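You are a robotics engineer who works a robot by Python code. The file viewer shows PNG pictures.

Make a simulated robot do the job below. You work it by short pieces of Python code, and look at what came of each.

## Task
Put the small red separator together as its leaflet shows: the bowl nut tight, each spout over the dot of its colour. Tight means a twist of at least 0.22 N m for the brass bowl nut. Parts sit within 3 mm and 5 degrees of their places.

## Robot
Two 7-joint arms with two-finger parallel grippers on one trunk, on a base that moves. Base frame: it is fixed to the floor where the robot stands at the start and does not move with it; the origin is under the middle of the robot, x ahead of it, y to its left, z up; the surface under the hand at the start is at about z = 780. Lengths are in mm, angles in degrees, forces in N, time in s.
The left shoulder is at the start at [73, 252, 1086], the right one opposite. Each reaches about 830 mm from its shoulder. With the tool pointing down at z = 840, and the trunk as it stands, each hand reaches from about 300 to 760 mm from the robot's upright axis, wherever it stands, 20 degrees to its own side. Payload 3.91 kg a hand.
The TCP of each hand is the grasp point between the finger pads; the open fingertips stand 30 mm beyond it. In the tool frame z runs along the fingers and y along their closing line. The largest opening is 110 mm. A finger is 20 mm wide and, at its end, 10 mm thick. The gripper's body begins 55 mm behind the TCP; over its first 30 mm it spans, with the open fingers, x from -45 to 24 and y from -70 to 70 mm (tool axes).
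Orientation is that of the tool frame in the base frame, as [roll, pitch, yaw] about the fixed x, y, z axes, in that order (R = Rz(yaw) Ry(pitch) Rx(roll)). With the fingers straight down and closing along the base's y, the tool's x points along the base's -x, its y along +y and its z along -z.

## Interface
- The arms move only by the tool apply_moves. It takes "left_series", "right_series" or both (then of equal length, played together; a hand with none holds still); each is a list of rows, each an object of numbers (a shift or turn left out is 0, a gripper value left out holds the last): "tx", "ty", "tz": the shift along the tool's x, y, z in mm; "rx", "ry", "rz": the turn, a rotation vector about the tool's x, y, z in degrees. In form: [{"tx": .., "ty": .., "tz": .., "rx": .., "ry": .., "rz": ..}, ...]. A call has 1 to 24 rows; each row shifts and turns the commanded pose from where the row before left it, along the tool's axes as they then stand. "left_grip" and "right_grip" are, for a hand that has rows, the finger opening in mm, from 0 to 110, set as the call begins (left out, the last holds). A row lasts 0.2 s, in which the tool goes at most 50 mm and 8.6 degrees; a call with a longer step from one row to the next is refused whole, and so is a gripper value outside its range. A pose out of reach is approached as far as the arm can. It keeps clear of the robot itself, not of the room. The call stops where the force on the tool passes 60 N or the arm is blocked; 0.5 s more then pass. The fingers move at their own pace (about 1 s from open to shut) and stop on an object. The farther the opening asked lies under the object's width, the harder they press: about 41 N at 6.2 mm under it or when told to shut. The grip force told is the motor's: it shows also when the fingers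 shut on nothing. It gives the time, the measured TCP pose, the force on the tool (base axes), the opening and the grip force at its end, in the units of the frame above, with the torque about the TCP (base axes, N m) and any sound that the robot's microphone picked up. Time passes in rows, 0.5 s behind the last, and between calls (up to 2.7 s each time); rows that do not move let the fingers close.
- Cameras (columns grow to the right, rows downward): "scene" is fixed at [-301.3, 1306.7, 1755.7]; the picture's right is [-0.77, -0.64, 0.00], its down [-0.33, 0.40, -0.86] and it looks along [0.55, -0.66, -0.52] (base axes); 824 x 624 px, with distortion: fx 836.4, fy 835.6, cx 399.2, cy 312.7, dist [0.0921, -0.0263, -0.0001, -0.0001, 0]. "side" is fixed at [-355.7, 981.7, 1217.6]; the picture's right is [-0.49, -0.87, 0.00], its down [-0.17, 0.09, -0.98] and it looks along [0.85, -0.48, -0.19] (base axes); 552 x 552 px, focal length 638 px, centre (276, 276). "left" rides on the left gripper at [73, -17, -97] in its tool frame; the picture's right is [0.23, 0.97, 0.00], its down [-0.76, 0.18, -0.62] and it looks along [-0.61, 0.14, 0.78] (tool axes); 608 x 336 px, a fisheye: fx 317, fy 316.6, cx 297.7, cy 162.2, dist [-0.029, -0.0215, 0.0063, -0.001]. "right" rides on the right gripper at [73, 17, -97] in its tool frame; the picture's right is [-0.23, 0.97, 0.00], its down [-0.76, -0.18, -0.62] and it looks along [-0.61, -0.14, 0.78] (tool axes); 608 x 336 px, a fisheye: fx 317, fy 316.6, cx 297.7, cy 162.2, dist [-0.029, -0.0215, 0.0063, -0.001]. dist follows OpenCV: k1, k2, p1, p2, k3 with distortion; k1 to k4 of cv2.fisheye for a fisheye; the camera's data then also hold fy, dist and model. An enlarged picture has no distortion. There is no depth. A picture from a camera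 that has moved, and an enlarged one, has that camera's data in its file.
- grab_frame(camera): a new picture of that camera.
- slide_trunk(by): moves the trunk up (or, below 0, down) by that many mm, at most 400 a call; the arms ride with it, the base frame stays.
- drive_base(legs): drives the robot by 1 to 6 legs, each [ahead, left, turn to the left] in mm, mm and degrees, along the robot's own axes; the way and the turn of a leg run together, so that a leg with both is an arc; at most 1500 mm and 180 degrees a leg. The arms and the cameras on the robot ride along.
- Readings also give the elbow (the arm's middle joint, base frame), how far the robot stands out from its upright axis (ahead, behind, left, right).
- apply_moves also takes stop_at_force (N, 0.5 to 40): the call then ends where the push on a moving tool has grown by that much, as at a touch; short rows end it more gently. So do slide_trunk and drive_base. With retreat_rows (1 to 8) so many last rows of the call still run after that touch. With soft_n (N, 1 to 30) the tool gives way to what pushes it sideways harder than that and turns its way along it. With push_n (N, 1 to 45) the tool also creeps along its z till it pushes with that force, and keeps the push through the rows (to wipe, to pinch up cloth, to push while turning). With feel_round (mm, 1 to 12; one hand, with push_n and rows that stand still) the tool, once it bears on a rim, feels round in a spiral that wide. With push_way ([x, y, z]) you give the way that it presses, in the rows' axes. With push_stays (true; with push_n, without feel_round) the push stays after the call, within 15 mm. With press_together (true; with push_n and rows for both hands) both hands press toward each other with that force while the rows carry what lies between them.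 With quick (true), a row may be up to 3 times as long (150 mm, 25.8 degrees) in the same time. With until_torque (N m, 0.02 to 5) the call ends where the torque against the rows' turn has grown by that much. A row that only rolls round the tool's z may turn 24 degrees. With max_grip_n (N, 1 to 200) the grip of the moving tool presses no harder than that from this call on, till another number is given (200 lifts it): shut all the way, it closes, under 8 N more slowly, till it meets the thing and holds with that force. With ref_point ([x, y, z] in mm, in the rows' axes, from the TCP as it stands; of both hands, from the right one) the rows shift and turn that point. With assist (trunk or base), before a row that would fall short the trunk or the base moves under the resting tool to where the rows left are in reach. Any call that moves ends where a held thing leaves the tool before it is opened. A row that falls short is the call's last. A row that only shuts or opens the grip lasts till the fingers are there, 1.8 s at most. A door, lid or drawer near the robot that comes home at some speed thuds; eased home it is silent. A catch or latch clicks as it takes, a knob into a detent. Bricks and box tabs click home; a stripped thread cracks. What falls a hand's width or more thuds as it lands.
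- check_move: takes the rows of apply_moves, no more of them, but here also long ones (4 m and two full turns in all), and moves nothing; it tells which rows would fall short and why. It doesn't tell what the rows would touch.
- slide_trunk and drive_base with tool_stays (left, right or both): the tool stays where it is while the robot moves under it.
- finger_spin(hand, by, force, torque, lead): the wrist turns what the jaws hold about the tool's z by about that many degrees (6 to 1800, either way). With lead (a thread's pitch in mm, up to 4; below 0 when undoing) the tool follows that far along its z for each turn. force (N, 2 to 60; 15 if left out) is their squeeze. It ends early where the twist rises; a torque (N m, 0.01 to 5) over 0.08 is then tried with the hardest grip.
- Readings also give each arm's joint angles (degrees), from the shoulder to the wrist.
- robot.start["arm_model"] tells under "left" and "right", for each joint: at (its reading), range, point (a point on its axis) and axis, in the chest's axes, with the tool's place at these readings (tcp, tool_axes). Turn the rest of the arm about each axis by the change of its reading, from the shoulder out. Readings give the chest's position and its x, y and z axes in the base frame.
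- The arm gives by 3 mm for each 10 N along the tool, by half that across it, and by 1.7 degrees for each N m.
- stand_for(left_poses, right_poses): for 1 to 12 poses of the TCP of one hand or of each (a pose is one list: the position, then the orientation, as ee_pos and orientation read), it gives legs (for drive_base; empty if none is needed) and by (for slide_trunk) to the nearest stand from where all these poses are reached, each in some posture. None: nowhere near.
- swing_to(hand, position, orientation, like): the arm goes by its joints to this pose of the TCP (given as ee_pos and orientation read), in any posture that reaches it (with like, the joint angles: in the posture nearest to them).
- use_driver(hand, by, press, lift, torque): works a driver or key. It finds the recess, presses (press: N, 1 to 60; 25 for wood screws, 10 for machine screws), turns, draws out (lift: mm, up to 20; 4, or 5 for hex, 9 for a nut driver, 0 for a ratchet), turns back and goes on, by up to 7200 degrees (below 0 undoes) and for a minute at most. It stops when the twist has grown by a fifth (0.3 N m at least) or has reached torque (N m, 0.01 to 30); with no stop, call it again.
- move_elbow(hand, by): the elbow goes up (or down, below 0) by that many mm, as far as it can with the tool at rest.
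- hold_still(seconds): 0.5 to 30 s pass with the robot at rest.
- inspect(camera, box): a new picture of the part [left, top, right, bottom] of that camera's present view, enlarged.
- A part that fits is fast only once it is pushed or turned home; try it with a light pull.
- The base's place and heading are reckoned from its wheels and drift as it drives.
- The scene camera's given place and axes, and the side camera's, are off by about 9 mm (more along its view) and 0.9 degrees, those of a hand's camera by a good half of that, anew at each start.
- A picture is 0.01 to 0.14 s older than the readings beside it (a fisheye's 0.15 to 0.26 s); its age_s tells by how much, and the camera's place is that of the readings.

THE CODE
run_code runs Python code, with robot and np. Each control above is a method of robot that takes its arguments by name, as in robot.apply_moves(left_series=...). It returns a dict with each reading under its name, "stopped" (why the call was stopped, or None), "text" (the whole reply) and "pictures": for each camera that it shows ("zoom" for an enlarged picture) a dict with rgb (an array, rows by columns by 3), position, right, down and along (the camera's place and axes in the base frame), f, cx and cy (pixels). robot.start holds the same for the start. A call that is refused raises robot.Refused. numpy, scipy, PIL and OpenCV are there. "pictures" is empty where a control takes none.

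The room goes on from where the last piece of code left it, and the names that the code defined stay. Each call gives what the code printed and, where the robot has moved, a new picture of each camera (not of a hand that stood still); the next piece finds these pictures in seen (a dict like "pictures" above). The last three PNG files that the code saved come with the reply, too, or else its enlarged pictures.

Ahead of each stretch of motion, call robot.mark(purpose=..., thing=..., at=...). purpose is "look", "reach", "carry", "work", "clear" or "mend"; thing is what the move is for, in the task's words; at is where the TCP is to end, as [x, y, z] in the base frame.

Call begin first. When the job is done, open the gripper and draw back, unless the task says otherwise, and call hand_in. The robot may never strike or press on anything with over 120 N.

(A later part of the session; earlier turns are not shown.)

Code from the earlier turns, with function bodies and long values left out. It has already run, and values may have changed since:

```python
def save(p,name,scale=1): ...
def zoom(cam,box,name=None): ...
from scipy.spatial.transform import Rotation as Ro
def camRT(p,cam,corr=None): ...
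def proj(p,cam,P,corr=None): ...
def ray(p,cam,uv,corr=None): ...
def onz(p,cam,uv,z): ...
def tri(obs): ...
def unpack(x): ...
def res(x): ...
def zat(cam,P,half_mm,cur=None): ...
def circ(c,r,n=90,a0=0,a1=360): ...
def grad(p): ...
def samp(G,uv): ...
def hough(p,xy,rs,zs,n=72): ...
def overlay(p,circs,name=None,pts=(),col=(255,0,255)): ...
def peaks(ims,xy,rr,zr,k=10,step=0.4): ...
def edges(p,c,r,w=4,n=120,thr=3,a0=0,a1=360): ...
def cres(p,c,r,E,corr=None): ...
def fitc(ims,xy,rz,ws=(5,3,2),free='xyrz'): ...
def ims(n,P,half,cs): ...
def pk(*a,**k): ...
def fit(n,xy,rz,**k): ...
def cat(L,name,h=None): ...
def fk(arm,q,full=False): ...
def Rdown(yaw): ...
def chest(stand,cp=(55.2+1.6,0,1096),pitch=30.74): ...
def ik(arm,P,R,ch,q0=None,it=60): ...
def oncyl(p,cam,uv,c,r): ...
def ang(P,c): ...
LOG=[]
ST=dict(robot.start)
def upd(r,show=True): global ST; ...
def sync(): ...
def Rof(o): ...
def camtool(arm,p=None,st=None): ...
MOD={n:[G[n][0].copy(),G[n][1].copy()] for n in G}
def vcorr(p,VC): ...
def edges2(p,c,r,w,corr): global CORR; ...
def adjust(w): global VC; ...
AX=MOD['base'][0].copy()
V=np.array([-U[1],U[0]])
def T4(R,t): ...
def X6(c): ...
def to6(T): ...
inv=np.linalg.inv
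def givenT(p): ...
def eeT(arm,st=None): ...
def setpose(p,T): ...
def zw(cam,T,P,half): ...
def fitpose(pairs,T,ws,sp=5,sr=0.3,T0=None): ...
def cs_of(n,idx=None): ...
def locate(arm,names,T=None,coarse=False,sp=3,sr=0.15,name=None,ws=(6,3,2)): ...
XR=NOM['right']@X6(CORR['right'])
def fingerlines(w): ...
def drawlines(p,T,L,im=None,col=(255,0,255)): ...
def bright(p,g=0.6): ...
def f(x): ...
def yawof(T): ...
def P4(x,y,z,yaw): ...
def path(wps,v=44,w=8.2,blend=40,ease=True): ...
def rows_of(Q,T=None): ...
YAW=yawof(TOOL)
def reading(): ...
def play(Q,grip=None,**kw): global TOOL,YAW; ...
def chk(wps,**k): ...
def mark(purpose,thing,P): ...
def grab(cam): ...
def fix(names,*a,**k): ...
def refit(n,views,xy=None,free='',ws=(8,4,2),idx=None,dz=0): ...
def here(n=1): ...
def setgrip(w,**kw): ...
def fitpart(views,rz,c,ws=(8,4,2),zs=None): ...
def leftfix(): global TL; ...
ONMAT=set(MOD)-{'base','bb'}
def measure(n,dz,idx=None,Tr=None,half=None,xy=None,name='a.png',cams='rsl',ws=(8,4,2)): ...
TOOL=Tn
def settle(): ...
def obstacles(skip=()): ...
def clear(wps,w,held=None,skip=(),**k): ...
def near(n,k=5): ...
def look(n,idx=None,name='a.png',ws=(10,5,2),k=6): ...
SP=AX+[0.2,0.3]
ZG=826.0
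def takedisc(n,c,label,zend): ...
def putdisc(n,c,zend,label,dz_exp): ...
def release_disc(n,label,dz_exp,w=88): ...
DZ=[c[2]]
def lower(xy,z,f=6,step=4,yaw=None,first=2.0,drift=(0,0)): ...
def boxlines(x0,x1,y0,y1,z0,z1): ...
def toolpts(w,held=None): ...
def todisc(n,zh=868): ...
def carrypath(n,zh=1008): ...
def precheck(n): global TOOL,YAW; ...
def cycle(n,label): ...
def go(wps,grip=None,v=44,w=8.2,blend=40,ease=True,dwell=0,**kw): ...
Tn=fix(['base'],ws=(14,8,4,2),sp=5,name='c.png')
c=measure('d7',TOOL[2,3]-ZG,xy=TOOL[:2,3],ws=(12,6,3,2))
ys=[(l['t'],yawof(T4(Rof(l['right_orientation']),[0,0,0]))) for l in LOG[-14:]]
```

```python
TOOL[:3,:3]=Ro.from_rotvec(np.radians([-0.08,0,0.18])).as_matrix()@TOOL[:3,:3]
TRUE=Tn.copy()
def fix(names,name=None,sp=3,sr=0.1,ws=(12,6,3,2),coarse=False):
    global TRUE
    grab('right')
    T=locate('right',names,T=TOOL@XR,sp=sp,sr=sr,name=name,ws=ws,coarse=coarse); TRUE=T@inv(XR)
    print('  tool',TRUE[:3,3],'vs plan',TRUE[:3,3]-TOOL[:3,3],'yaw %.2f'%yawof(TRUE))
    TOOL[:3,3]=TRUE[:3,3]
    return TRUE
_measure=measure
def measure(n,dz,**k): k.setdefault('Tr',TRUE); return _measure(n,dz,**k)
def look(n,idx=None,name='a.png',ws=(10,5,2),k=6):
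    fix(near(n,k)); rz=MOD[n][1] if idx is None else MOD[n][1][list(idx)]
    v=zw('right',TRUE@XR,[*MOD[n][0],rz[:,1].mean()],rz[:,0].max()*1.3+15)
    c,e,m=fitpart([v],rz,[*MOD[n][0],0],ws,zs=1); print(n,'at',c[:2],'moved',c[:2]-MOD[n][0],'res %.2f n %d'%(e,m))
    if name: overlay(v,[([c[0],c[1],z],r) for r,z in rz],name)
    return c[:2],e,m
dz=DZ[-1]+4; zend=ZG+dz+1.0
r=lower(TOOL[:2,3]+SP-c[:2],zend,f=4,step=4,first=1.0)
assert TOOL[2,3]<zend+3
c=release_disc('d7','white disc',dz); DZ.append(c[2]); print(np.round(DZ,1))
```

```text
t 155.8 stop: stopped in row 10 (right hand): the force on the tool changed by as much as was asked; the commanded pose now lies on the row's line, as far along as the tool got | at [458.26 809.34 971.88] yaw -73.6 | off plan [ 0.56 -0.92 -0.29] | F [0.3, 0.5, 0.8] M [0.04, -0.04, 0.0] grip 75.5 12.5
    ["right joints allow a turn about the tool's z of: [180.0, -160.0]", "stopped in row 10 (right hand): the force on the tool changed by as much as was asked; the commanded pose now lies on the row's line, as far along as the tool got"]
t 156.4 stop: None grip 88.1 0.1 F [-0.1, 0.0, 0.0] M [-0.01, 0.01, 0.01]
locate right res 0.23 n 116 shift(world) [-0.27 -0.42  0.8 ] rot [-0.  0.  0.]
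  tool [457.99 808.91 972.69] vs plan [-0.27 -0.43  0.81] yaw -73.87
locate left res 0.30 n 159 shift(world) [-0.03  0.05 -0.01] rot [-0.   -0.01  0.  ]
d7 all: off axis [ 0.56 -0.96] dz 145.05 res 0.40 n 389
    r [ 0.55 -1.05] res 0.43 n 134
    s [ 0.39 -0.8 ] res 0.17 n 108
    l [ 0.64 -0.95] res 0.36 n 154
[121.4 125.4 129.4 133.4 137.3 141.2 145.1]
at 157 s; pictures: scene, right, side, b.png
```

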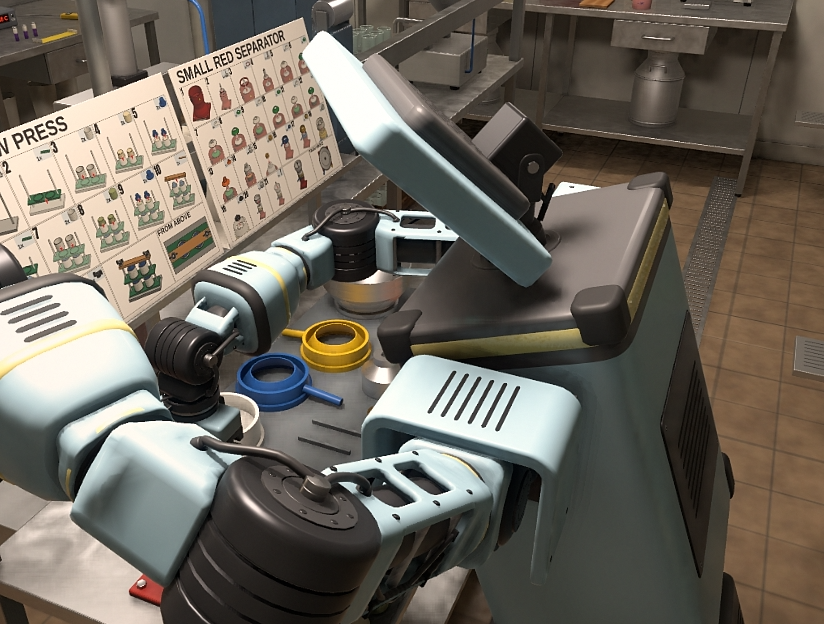

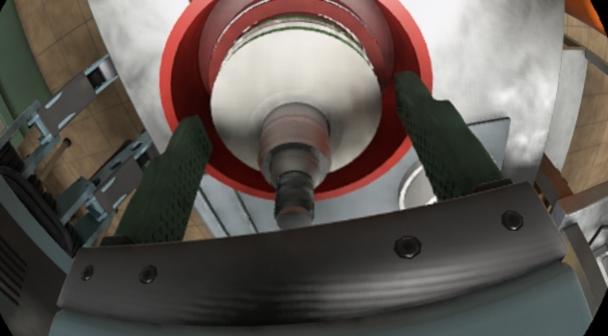

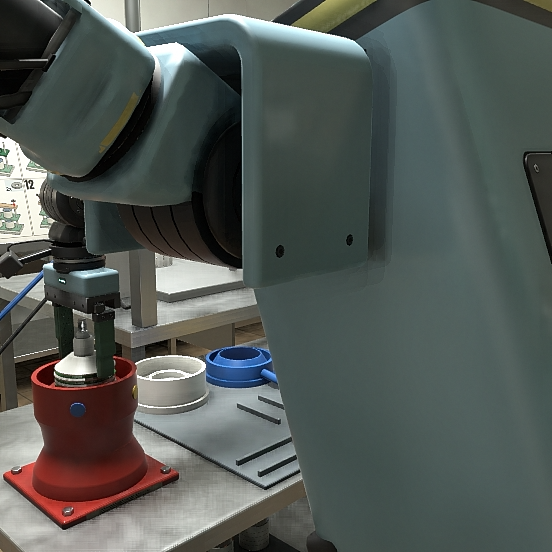

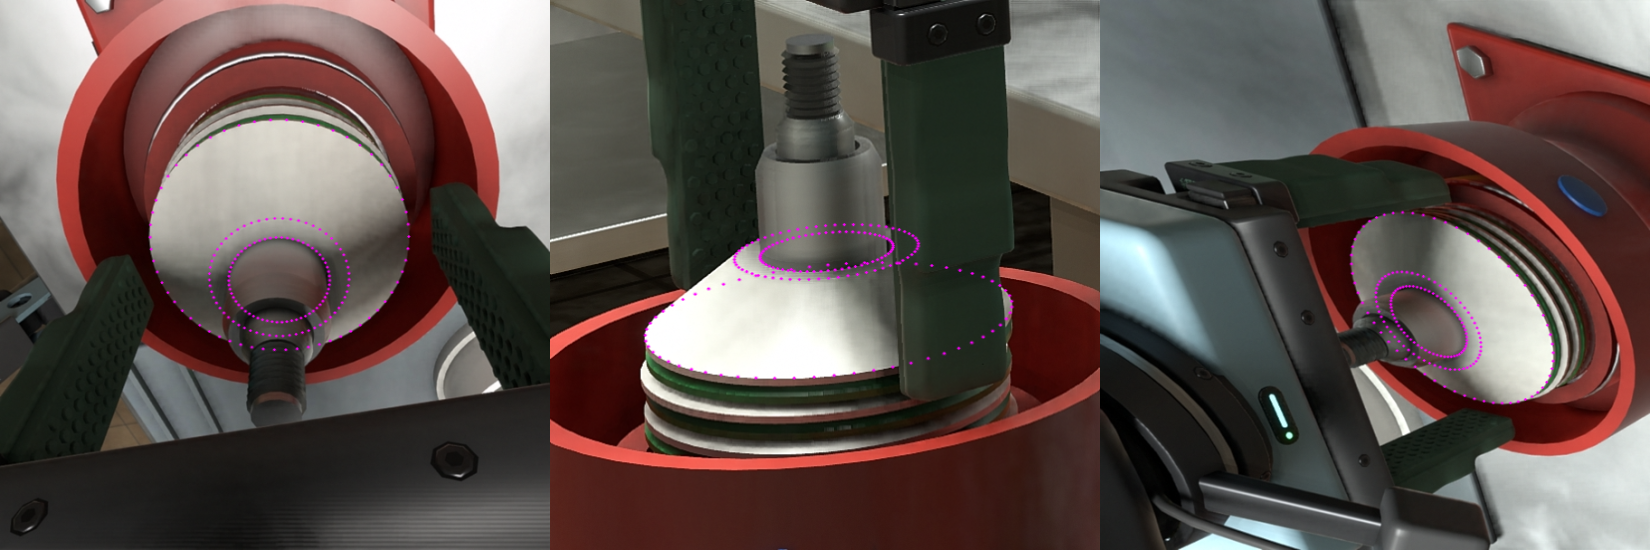

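```python
_near=near
def near(n,k=5): return _near(n,k)+([n] if n not in('plug',) else [])
def takedisc(n,c,label,zend):
    mark('reach',label,[*c,ZG])
    go([[*c,858,YAW],[*c,ZG,YAW]],v=25,blend=5)
    setgrip(0,max_grip_n=15)
    assert 71<ST['right_grip_width']<78
    ONMAT.discard(n)
    wp,bl=carrypath(n); clear(wp[:-1],76,held=(0,0,38,28),blend=bl)
    mark('carry',label,[*SP,zend])
    r=go(wp,blend=bl,dwell=3); assert not r['stopped'] and ST['right_grip_width']>70
    fix(['base']); leftfix()
    return measure(n,TOOL[2,3]-ZG,xy=TOOL[:2,3].copy())
cycle('d8','green disc')
```

```text
t 161.9 stop: None | at [546.96 -21.76 868.18] yaw -74.1 | off plan [-2.07  0.05  0.18] | F [-0.6, -0.7, 0.1] M [-0.01, -0.01, 0.03] grip 88.1 0.1
    ["right joints allow a turn about the tool's z of: [270.0, -60.0]"]
locate right res 0.27 n 257 shift(world) [0.97 0.03 1.12] rot [-0.02 -0.05  0.11]
  tool [549.91 -21.82 869.14] vs plan [ 0.88 -0.    1.14] yaw -73.99
d8 at [549.02 -21.84] moved [-0.01 -0.03] res 0.24 n 244
t 163.6 stop: None | at [547.16 -20.76 827.08] yaw -74.1 | off plan [-1.86  1.08  1.08] | F [0.5, 0.1, -0.2] M [-0.01, 0.04, -0.03] grip 88.1 0.0
    ["right joints allow a turn about the tool's z of: [280.0, -60.0]"]
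t 165.2 stop: None grip 75.4 11.8 F [0.9, -0.5, 0.7] M [0.01, 0.03, 0.0]
rows 24 clearance {'sep': 23.8}
t 170.3 stop: None | at [ 457.56  812.34 1006.08] yaw -74.1 | off plan [ 0.08  1.6  -1.92] | F [0.3, -0.6, 0.4] M [-0.02, 0.02, 0.01] grip 75.4 12.0
    ["right joints allow a turn about the tool's z of: [180.0, -160.0]"]
locate right res 0.23 n 88 shift(world) [-0.59 -0.26 -1.74] rot [ 0. -0. -0.]
  tool [ 456.88  810.48 1006.26] vs plan [-0.6  -0.26 -1.74] yaw -73.87
locate left res 0.25 n 164 shift(world) [ 0.08 -0.05 -0.03] rot [0. 0. 0.]
d8 all: off axis [-0.51  0.35] dz 179.32 res 0.50 n 470
    r [-0.6   0.15] res 0.25 n 200
    s [-0.71  0.59] res 0.23 n 147
    l [-0.37  0.43] res 0.25 n 161
t 172.7 stop: None | at [458.76 812.94 976.58] yaw -74.1 | off plan [1.16 2.5  0.53] | F [0.1, 0.3, -0.9] M [0.0, -0.01, 0.0] grip 75.4 12.8
    ["right joints allow a turn about the tool's z of: [180.0, -160.0]"]
t 173.2 stop: None grip 88.0 0.1 F [0.5, 0.1, 0.1] M [-0.01, 0.04, -0.02]
locate right res 0.24 n 112 shift(world) [-0.21  0.28  0.63] rot [-0.  0.  0.]
  tool [457.39 810.71 976.69] vs plan [-0.21  0.28  0.64] yaw -73.87
locate left res 0.29 n 170 shift(world) [-0.09  0.08 -0.02] rot [ 0.   -0.01  0.  ]
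d8 all: off axis [0.05 0.53] dz 148.98 res 0.44 n 374
    r [-0.03  0.41] res 0.42 n 135
    s [-0.09  0.68] res 0.25 n 116
    l [0.21 0.54] res 0.36 n 135
stack [121.4 125.4 129.4 133.4 137.3 141.2 145.1 149. ]
at 174 s; pictures: scene, right, side, c.png, a.png, b.png
```

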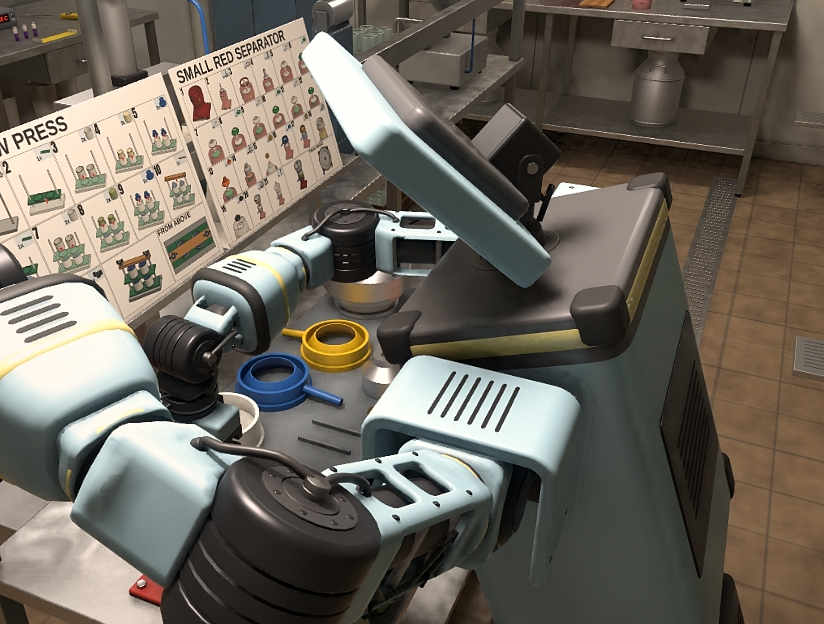

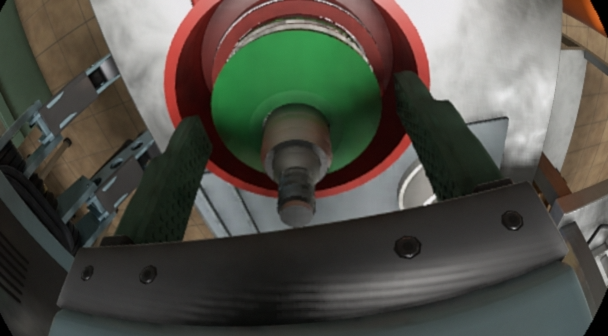

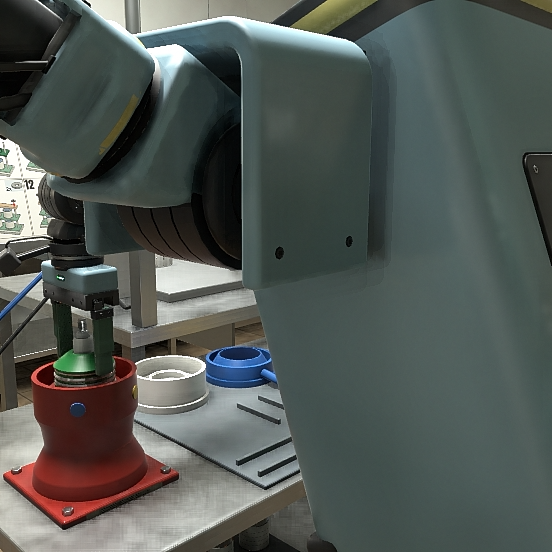

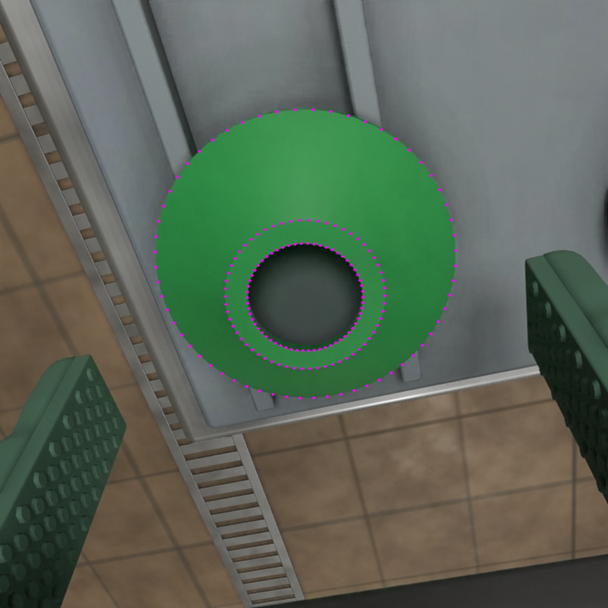

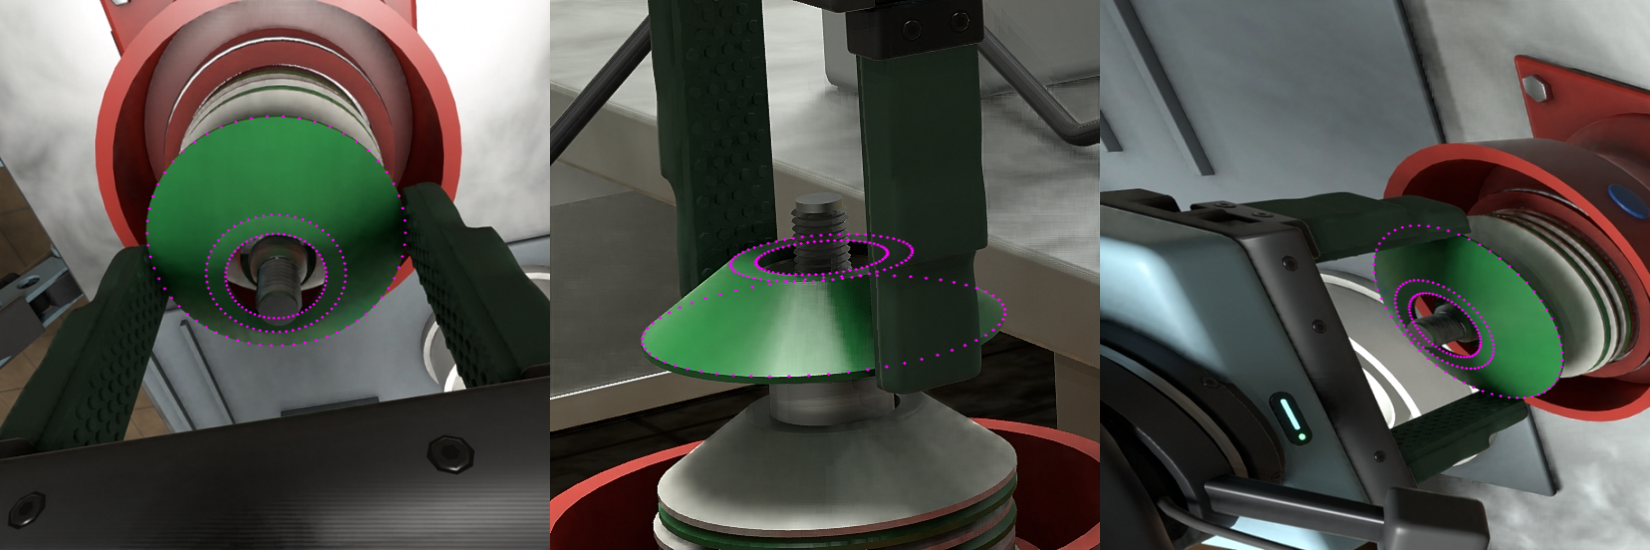

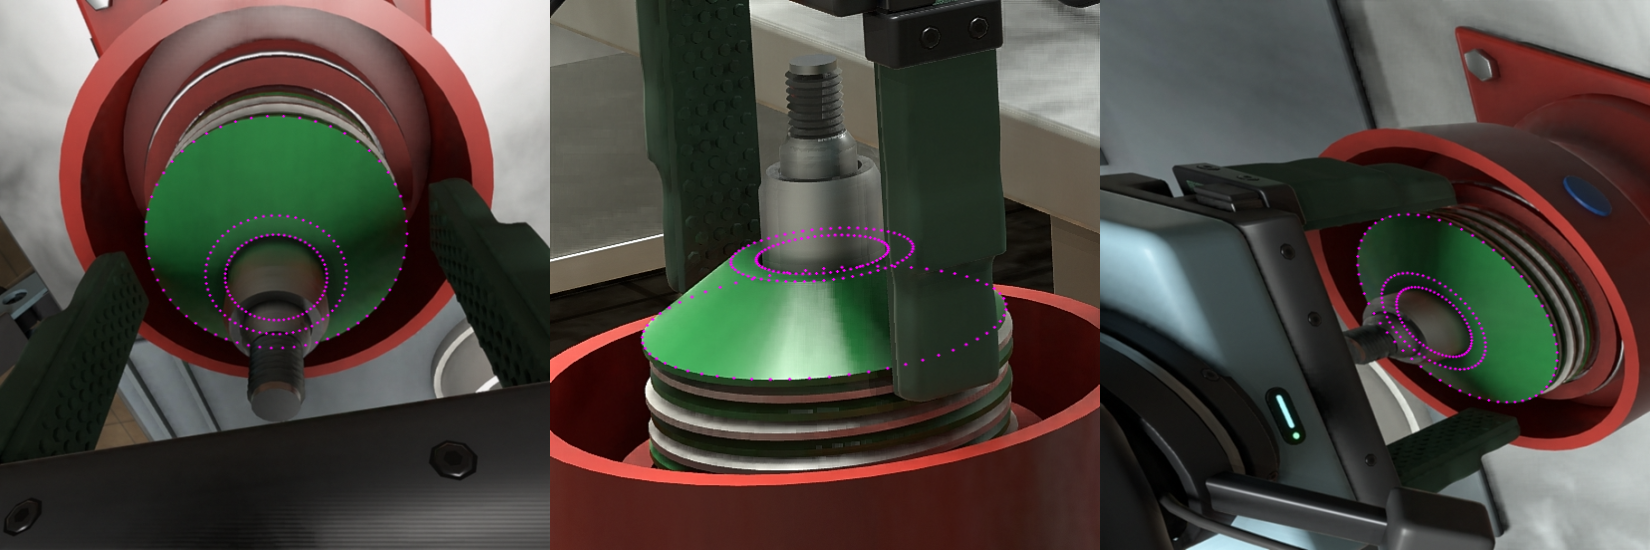

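```python
STACK=[(66,936.5),(38,950),(19,964),(13,984),(8,1008)]
O_=MOD['orange'][0]; YO=-42
x0=TOOL[:2,3].copy(); d=O_-x0; d/=np.linalg.norm(d)
wp=[[*x0,1058,YAW],[*(x0+d*130),1052,YAW+5],[*(O_+V*50),985,YO],[*O_,940,YO],[*O_,892,YO]]; bl=[28,60,40,22]
clear(wp,88,skip=('orange','sep'),blend=bl); chk(wp+[[*O_,847,YO]])
mark('reach','orange top disc',[*O_,847])
r=go(wp,blend=bl,dwell=3)
c,e,m=look('orange')
```

```text
rows 23 clearance {'tank': 10.2}
every row is in reach
t 178.8 stop: None | at [634.96  95.84 892.88] yaw -42.1 | off plan [-0.37  1.65  0.88] | F [-0.2, 0.1, -0.6] M [0.0, 0.01, 0.0] grip 88.0 0.1
    ["right joints allow a turn about the tool's z of: [290.0, -50.0]"]
locate right res 0.26 n 370 shift(world) [1.18 0.84 0.82] rot [-0.08 -0.07 -0.06]
  tool [636.46  94.83 892.92] vs plan [1.13 0.64 0.92] yaw -42.00
orange at [635.29  94.17] moved [-0.04 -0.01] res 0.24 n 271
at 179 s; pictures: scene, right, side, a.png
```

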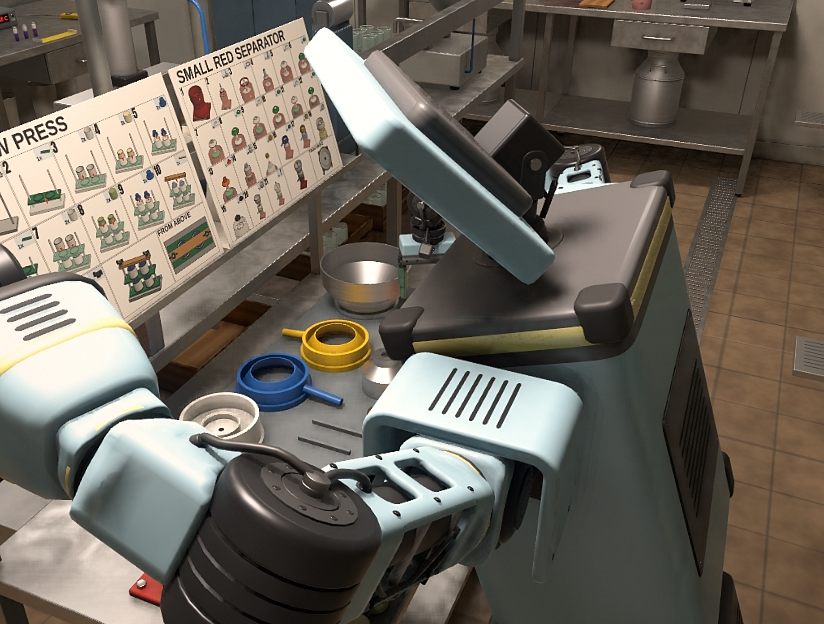

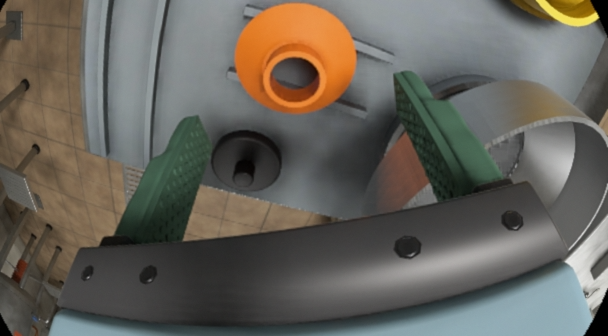

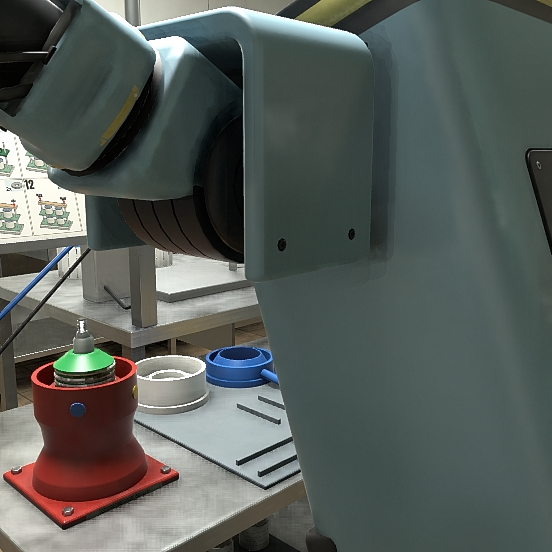

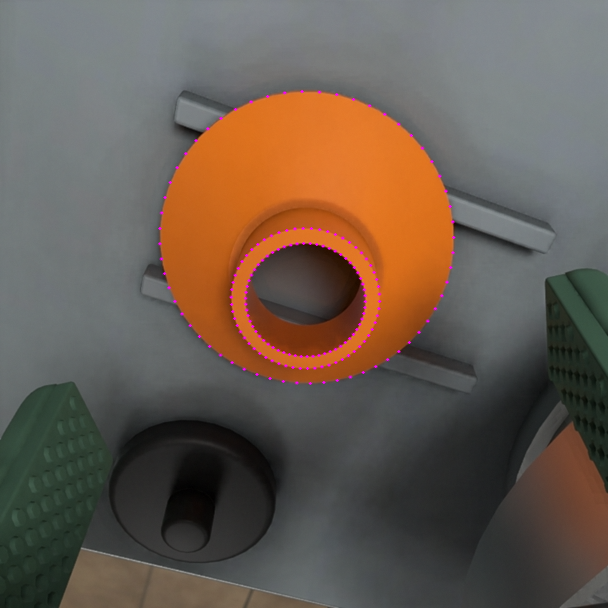

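```python
go([[*c,882,YO],[*c,847,YO]],grip=50,v=22,blend=5)
setgrip(0,max_grip_n=18)
assert 30<ST['right_grip_width']<36
ONMAT.discard('orange')
d=AX-c; d/=np.linalg.norm(d)
wp=[[*c,985,YO],[*(c+d*120),1015,YO],[*(AX-d*140),1080,YO],[*SP,1085,YO],[*SP,1031,YO]]; bl=[55,40,60,22]
clear(wp[:-1],34,held=(0,0,38,49),blend=bl)
mark('carry','orange top disc',[*SP,1000])
r=go(wp,blend=bl,dwell=3)
fix(['base']); leftfix()
c=measure('orange',TOOL[2,3]-847,xy=TOOL[:2,3].copy())
```

```text
t 180.8 stop: None | at [633.86  94.84 848.68] yaw -42.1 | off plan [-1.43  0.66  1.68] | F [-0.4, -0.3, 0.8] M [0.02, 0.0, 0.02] grip 69.6 0.1
    ["right joints allow a turn about the tool's z of: [290.0, -50.0]"]
t 183.1 stop: None grip 32.3 15.9 F [0.4, 0.5, 0.3] M [0.0, 0.0, -0.01]
rows 22 clearance {'tank': 9.0}
t 188.1 stop: None | at [ 455.46  812.44 1028.78] yaw -42.1 | off plan [-2.02  1.7  -2.22] | F [-0.2, 0.5, -0.3] M [-0.02, -0.04, 0.04] grip 32.3 15.2
    ["right joints allow a turn about the tool's z of: [210.0, -130.0]"]
locate right res 0.24 n 101 shift(world) [-2.07 -0.48 -1.73] rot [ 0.   -0.01 -0.  ]
  tool [ 455.39  810.25 1029.27] vs plan [-2.09 -0.49 -1.73] yaw -42.00
locate left res 0.25 n 285 shift(world) [ 0.12 -0.08 -0.04] rot [-0.    0.01  0.  ]
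orange all: off axis [-1.91 -0.16] dz 181.54 res 0.31 n 563
    r [-1.98 -0.25] res 0.27 n 211
    s [-2.    0.04] res 0.27 n 166
    l [-1.73 -0.07] res 0.25 n 207
at 189 s; pictures: scene, right, side, a.png
```

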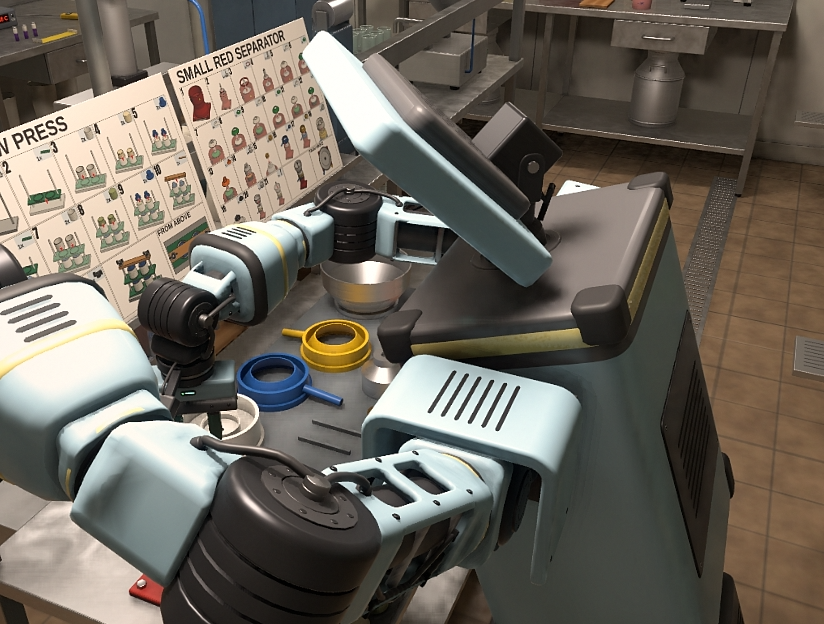

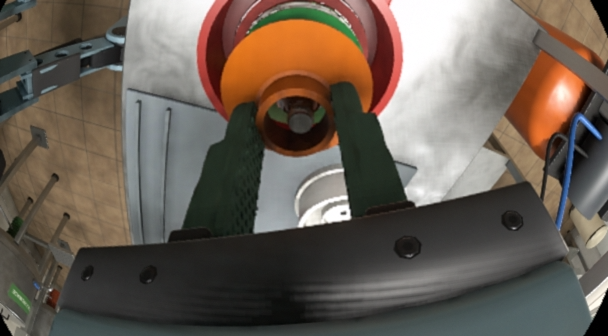

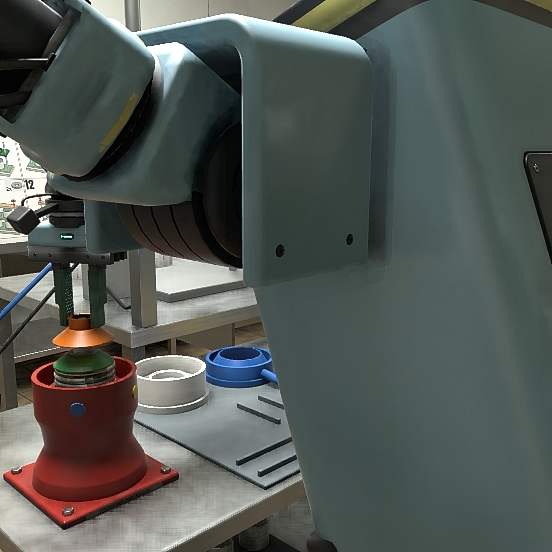

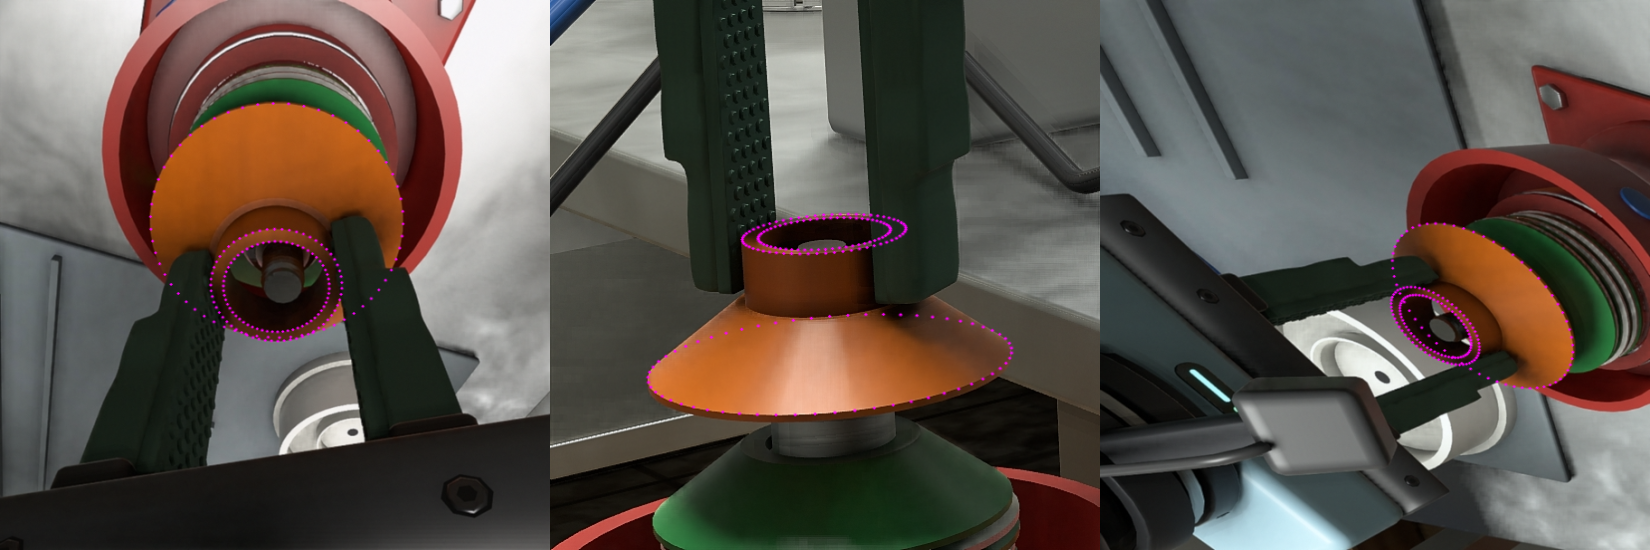

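```python
zs=TOOL[2,3]-(c[2]-153)
r=lower(TOOL[:2,3]+SP-c[:2],zs-2,f=4,step=4,first=1.0)
assert TOOL[2,3]<zs+2.5
c=release_disc('orange','orange top disc',153,w=62)
```

```text
t 191.2 stop: stopped in row 9 (right hand): the force on the tool changed by as much as was asked; the commanded pose now lies on the row's line, as far along as the tool got | at [ 457.06  812.54 1000.38] yaw -42.2 | off plan [-0.45  1.83  1.65] | F [-0.6, 0.0, 0.5] M [-0.01, 0.0, -0.02] grip 32.3 15.6
    ["right joints allow a turn about the tool's z of: [210.0, -130.0]", "stopped in row 9 (right hand): the force on the tool changed by as much as was asked; the commanded pose now lies on the row's line, as far along as the tool got"]
t 191.8 stop: None grip 62.0 0.1 F [0.1, 0.0, -0.3] M [0.0, 0.02, 0.03]
locate right res 0.24 n 119 shift(world) [ 0.43 -1.56  0.35] rot [-0. -0. -0.]
  tool [ 457.48  810.97 1000.73] vs plan [ 0.42 -1.56  0.35] yaw -42.00
locate left res 0.27 n 155 shift(world) [-0.07  0.03  0.05] rot [-0.  0. -0.]
orange all: off axis [0.14 0.56] dz 152.80 res 0.29 n 608
    r [0.07 0.47] res 0.23 n 215
    s [0.01 0.67] res 0.22 n 192
    l [0.35 0.54] res 0.22 n 205
at 192 s; pictures: scene, right, side, b.png
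```

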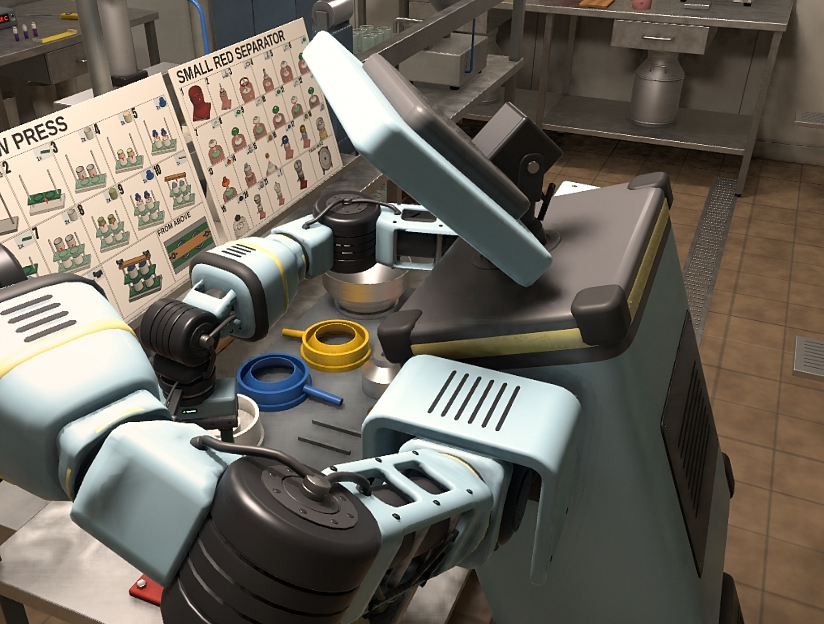

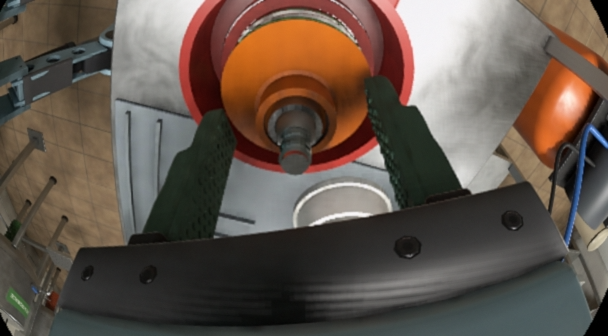

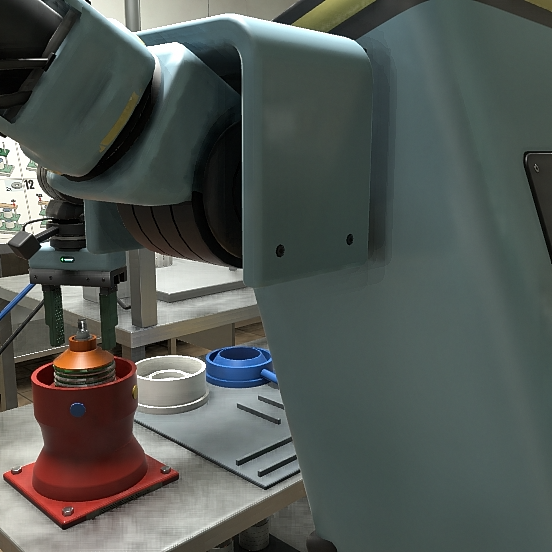

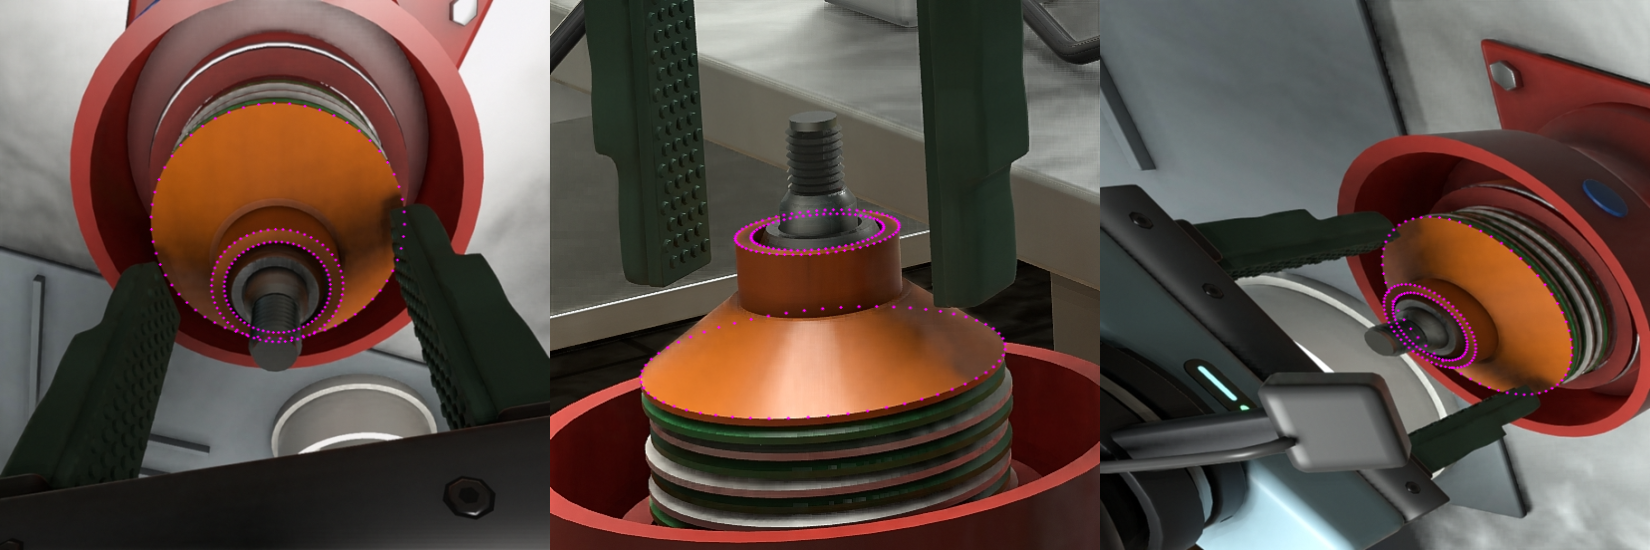

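```python
STACK=[(66,936.5),(38,954),(19,984),(8,1008)]
H=MOD['hood'][0]
x0=TOOL[:2,3].copy(); d=H-x0; d/=np.linalg.norm(d)
wp=[[*x0,1058,YAW],[*(x0+d*130),1052,YAW],[*H,975,YAW],[*H,925,YAW]]; bl=[28,60,35]
clear(wp+[[*H,881,YAW]],62,skip=('hood','sep'),blend=bl+[5])
mark('reach','bowl hood',[*H,881])
r=go(wp,blend=bl,dwell=3)
c,e,m=look('hood')
```

```text
rows 17 clearance {}
t 196.1 stop: None | at [556.16 321.24 925.98] yaw -42.2 | off plan [0.59 0.29 0.98] | F [0.2, 0.4, 0.1] M [0.0, -0.01, 0.01] grip 62.0 0.0
    ["right joints allow a turn about the tool's z of: [240.0, -90.0]"]
locate right res 0.24 n 533 shift(world) [ 1.29 -0.64  0.97] rot [-0.02 -0.07 -0.05]
  tool [556.75 320.2  926.  ] vs plan [ 1.18 -0.75  1.  ] yaw -42.00
hood at [555.57 320.95] moved [0. 0.] res 0.25 n 252
at 196 s; pictures: scene, right, side, a.png
```

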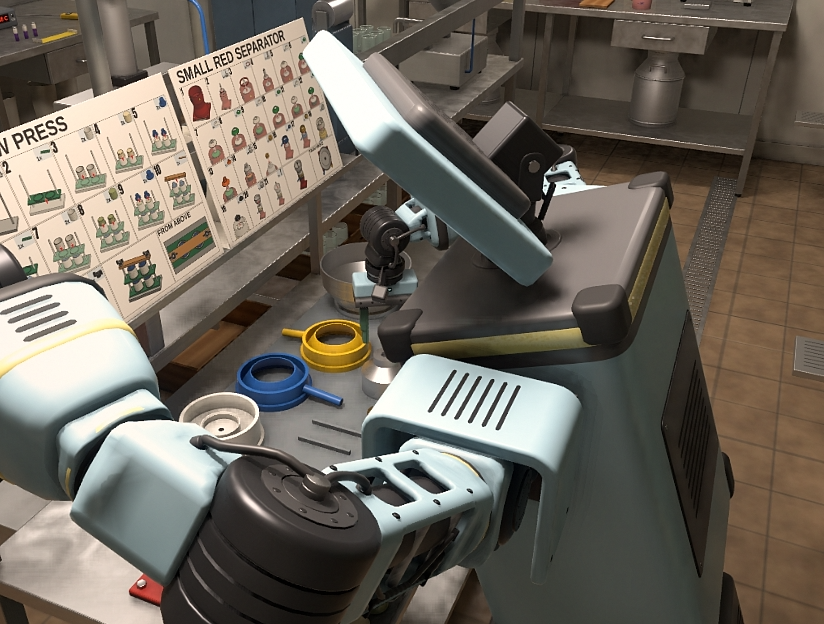

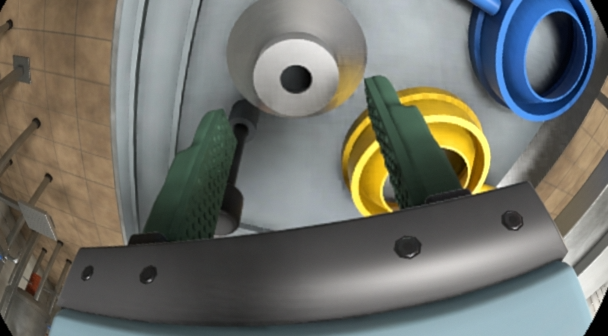

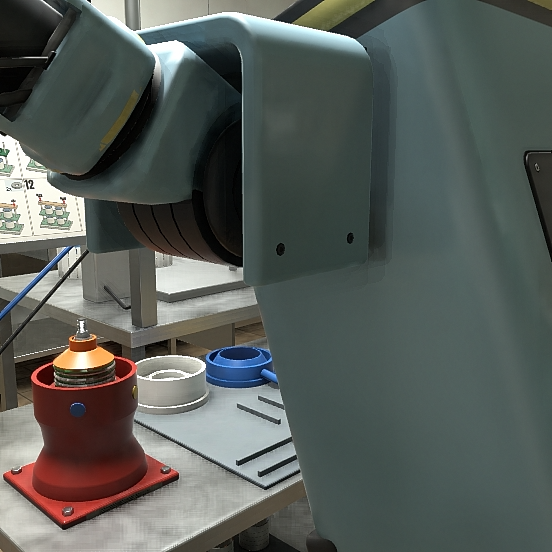

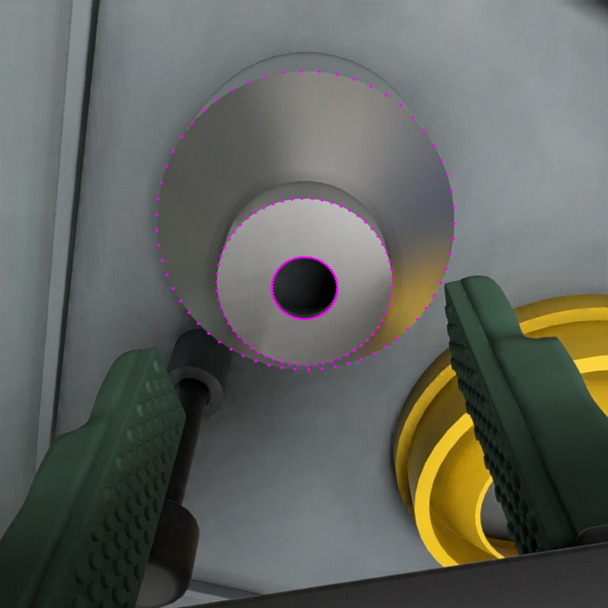

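```python
go([[*c,915,YAW],[*c,881,YAW]],v=22,blend=5)
setgrip(0,max_grip_n=200)
assert 42<ST['right_grip_width']<48
ONMAT.discard('hood')
d=AX-c; d/=np.linalg.norm(d)
wp=[[*c,975,YAW],[*(AX-d*160),1125,YAW],[*SP,1130,YAW],[*SP,1072,YAW]]; bl=[50,60,22]
clear(wp[:-1],46,held=(0,0,45,92),blend=bl)
mark('carry','bowl hood',[*SP,1009])
r=go(wp,blend=bl,dwell=3)
fix(['base']); leftfix()
MOD['hood'][1]=np.array([(8.6,863.3),(23,863.3),(44.9,829.4),(44.9,789.6)])
c=measure('hood',TOOL[2,3]-881,xy=TOOL[:2,3].copy())
```

```text
t 197.6 stop: None | at [555.66 323.14 880.98] yaw -42.2 | off plan [ 0.08  2.19 -0.02] | F [0.6, -0.3, -0.6] M [0.0, -0.05, 0.0] grip 62.0 0.1
    ["right joints allow a turn about the tool's z of: [240.0, -90.0]"]
t 198.5 stop: None grip 45.4 40.7 F [-0.3, -0.7, -0.2] M [0.0, -0.04, -0.01]
rows 17 clearance {'plug': 18.7}
t 202.8 stop: None | at [ 457.76  814.34 1070.58] yaw -42.2 | off plan [ 0.28  3.6  -1.42] | F [0.8, -0.1, -1.7] M [-0.02, -0.02, -0.01] grip 45.4 40.7
    ["right joints allow a turn about the tool's z of: [210.0, -130.0]"]
locate right res 0.25 n 80 shift(world) [-0.76  0.75 -0.88] rot [ 0.01 -0.   -0.  ]
  tool [ 456.71  811.49 1071.11] vs plan [-0.76  0.76 -0.89] yaw -42.00
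locate left res 0.24 n 193 shift(world) [ 0.16 -0.04 -0.03] rot [0.   0.   0.01]
hood all: off axis [-0.45  1.  ] dz 189.80 res 0.50 n 654
    r [-0.53  0.84] res 0.51 n 205
    s [-0.82  1.26] res 0.26 n 239
    l [-0.11  0.94] res 0.25 n 263
at 203 s; pictures: scene, right, side, a.png
```

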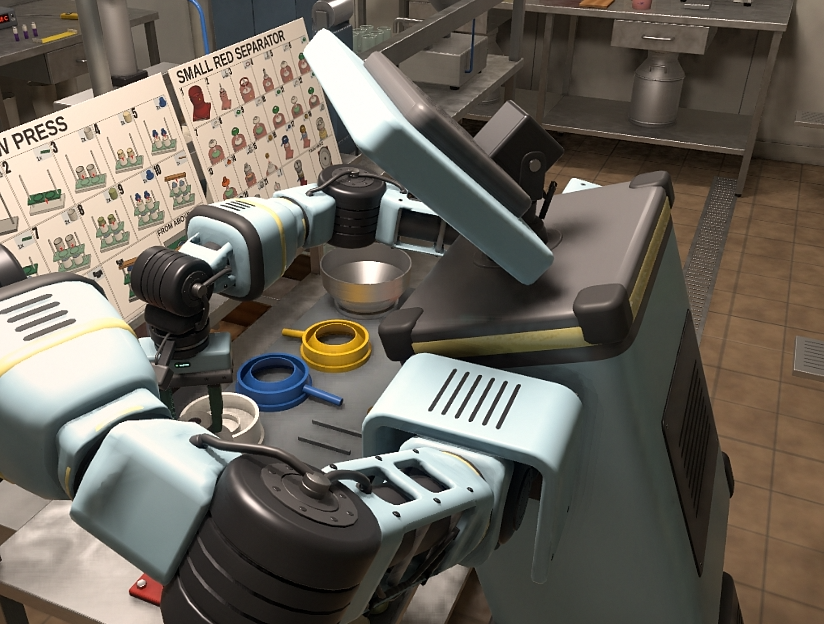

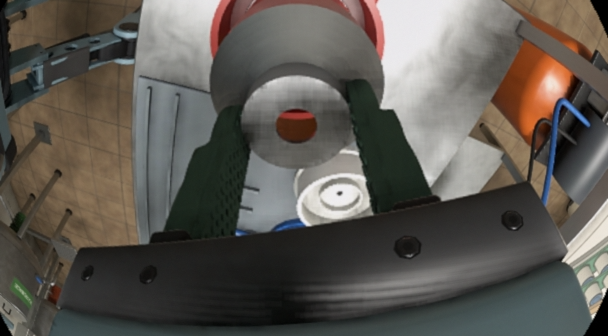

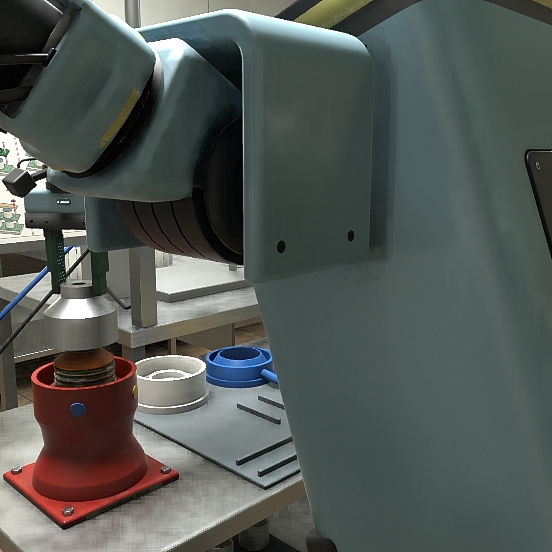

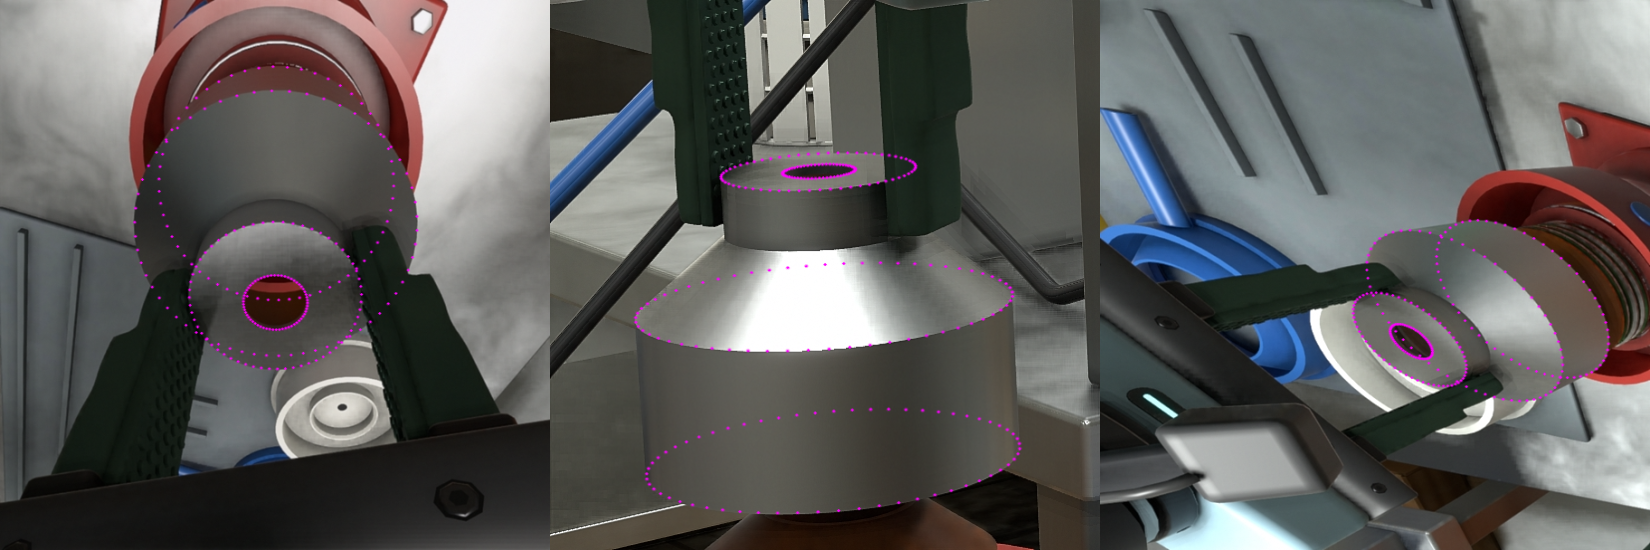

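```python
zs=TOOL[2,3]-(c[2]-128.1); print(zs)
r=lower(TOOL[:2,3]+SP-c[:2],zs-2.5,f=7,step=4,first=1.0)
settle(); fix(['base']); leftfix()
c=measure('hood',TOOL[2,3]-881.3,idx=(0,1,2),name='b.png')
```

```text
1009.4092683273415
t 206.5 stop: None | at [ 459.26  812.14 1007.88] yaw -42.2 | off plan [1.89 1.35 0.97] | F [1.1, 0.7, 4.6] M [-0.01, 0.01, 0.01] grip 45.4 41.2
    ["right joints allow a turn about the tool's z of: [210.0, -130.0]"]
locate right res 0.24 n 103 shift(world) [0.2  0.06 1.99] rot [ 0.  0. -0.]
  tool [ 457.56  810.85 1008.9 ] vs plan [0.19 0.06 1.99] yaw -42.00
locate left res 0.25 n 165 shift(world) [-0.27 -0.14 -0.17] rot [ 0.01 -0.    0.01]
hood all: off axis [0.22 0.42] dz 128.00 res 0.27 n 607
    r [0.19 0.39] res 0.26 n 206
    s [0.06 0.53] res 0.26 n 182
    l [0.37 0.36] res 0.27 n 220
at 207 s; pictures: scene, right, side, b.png
```

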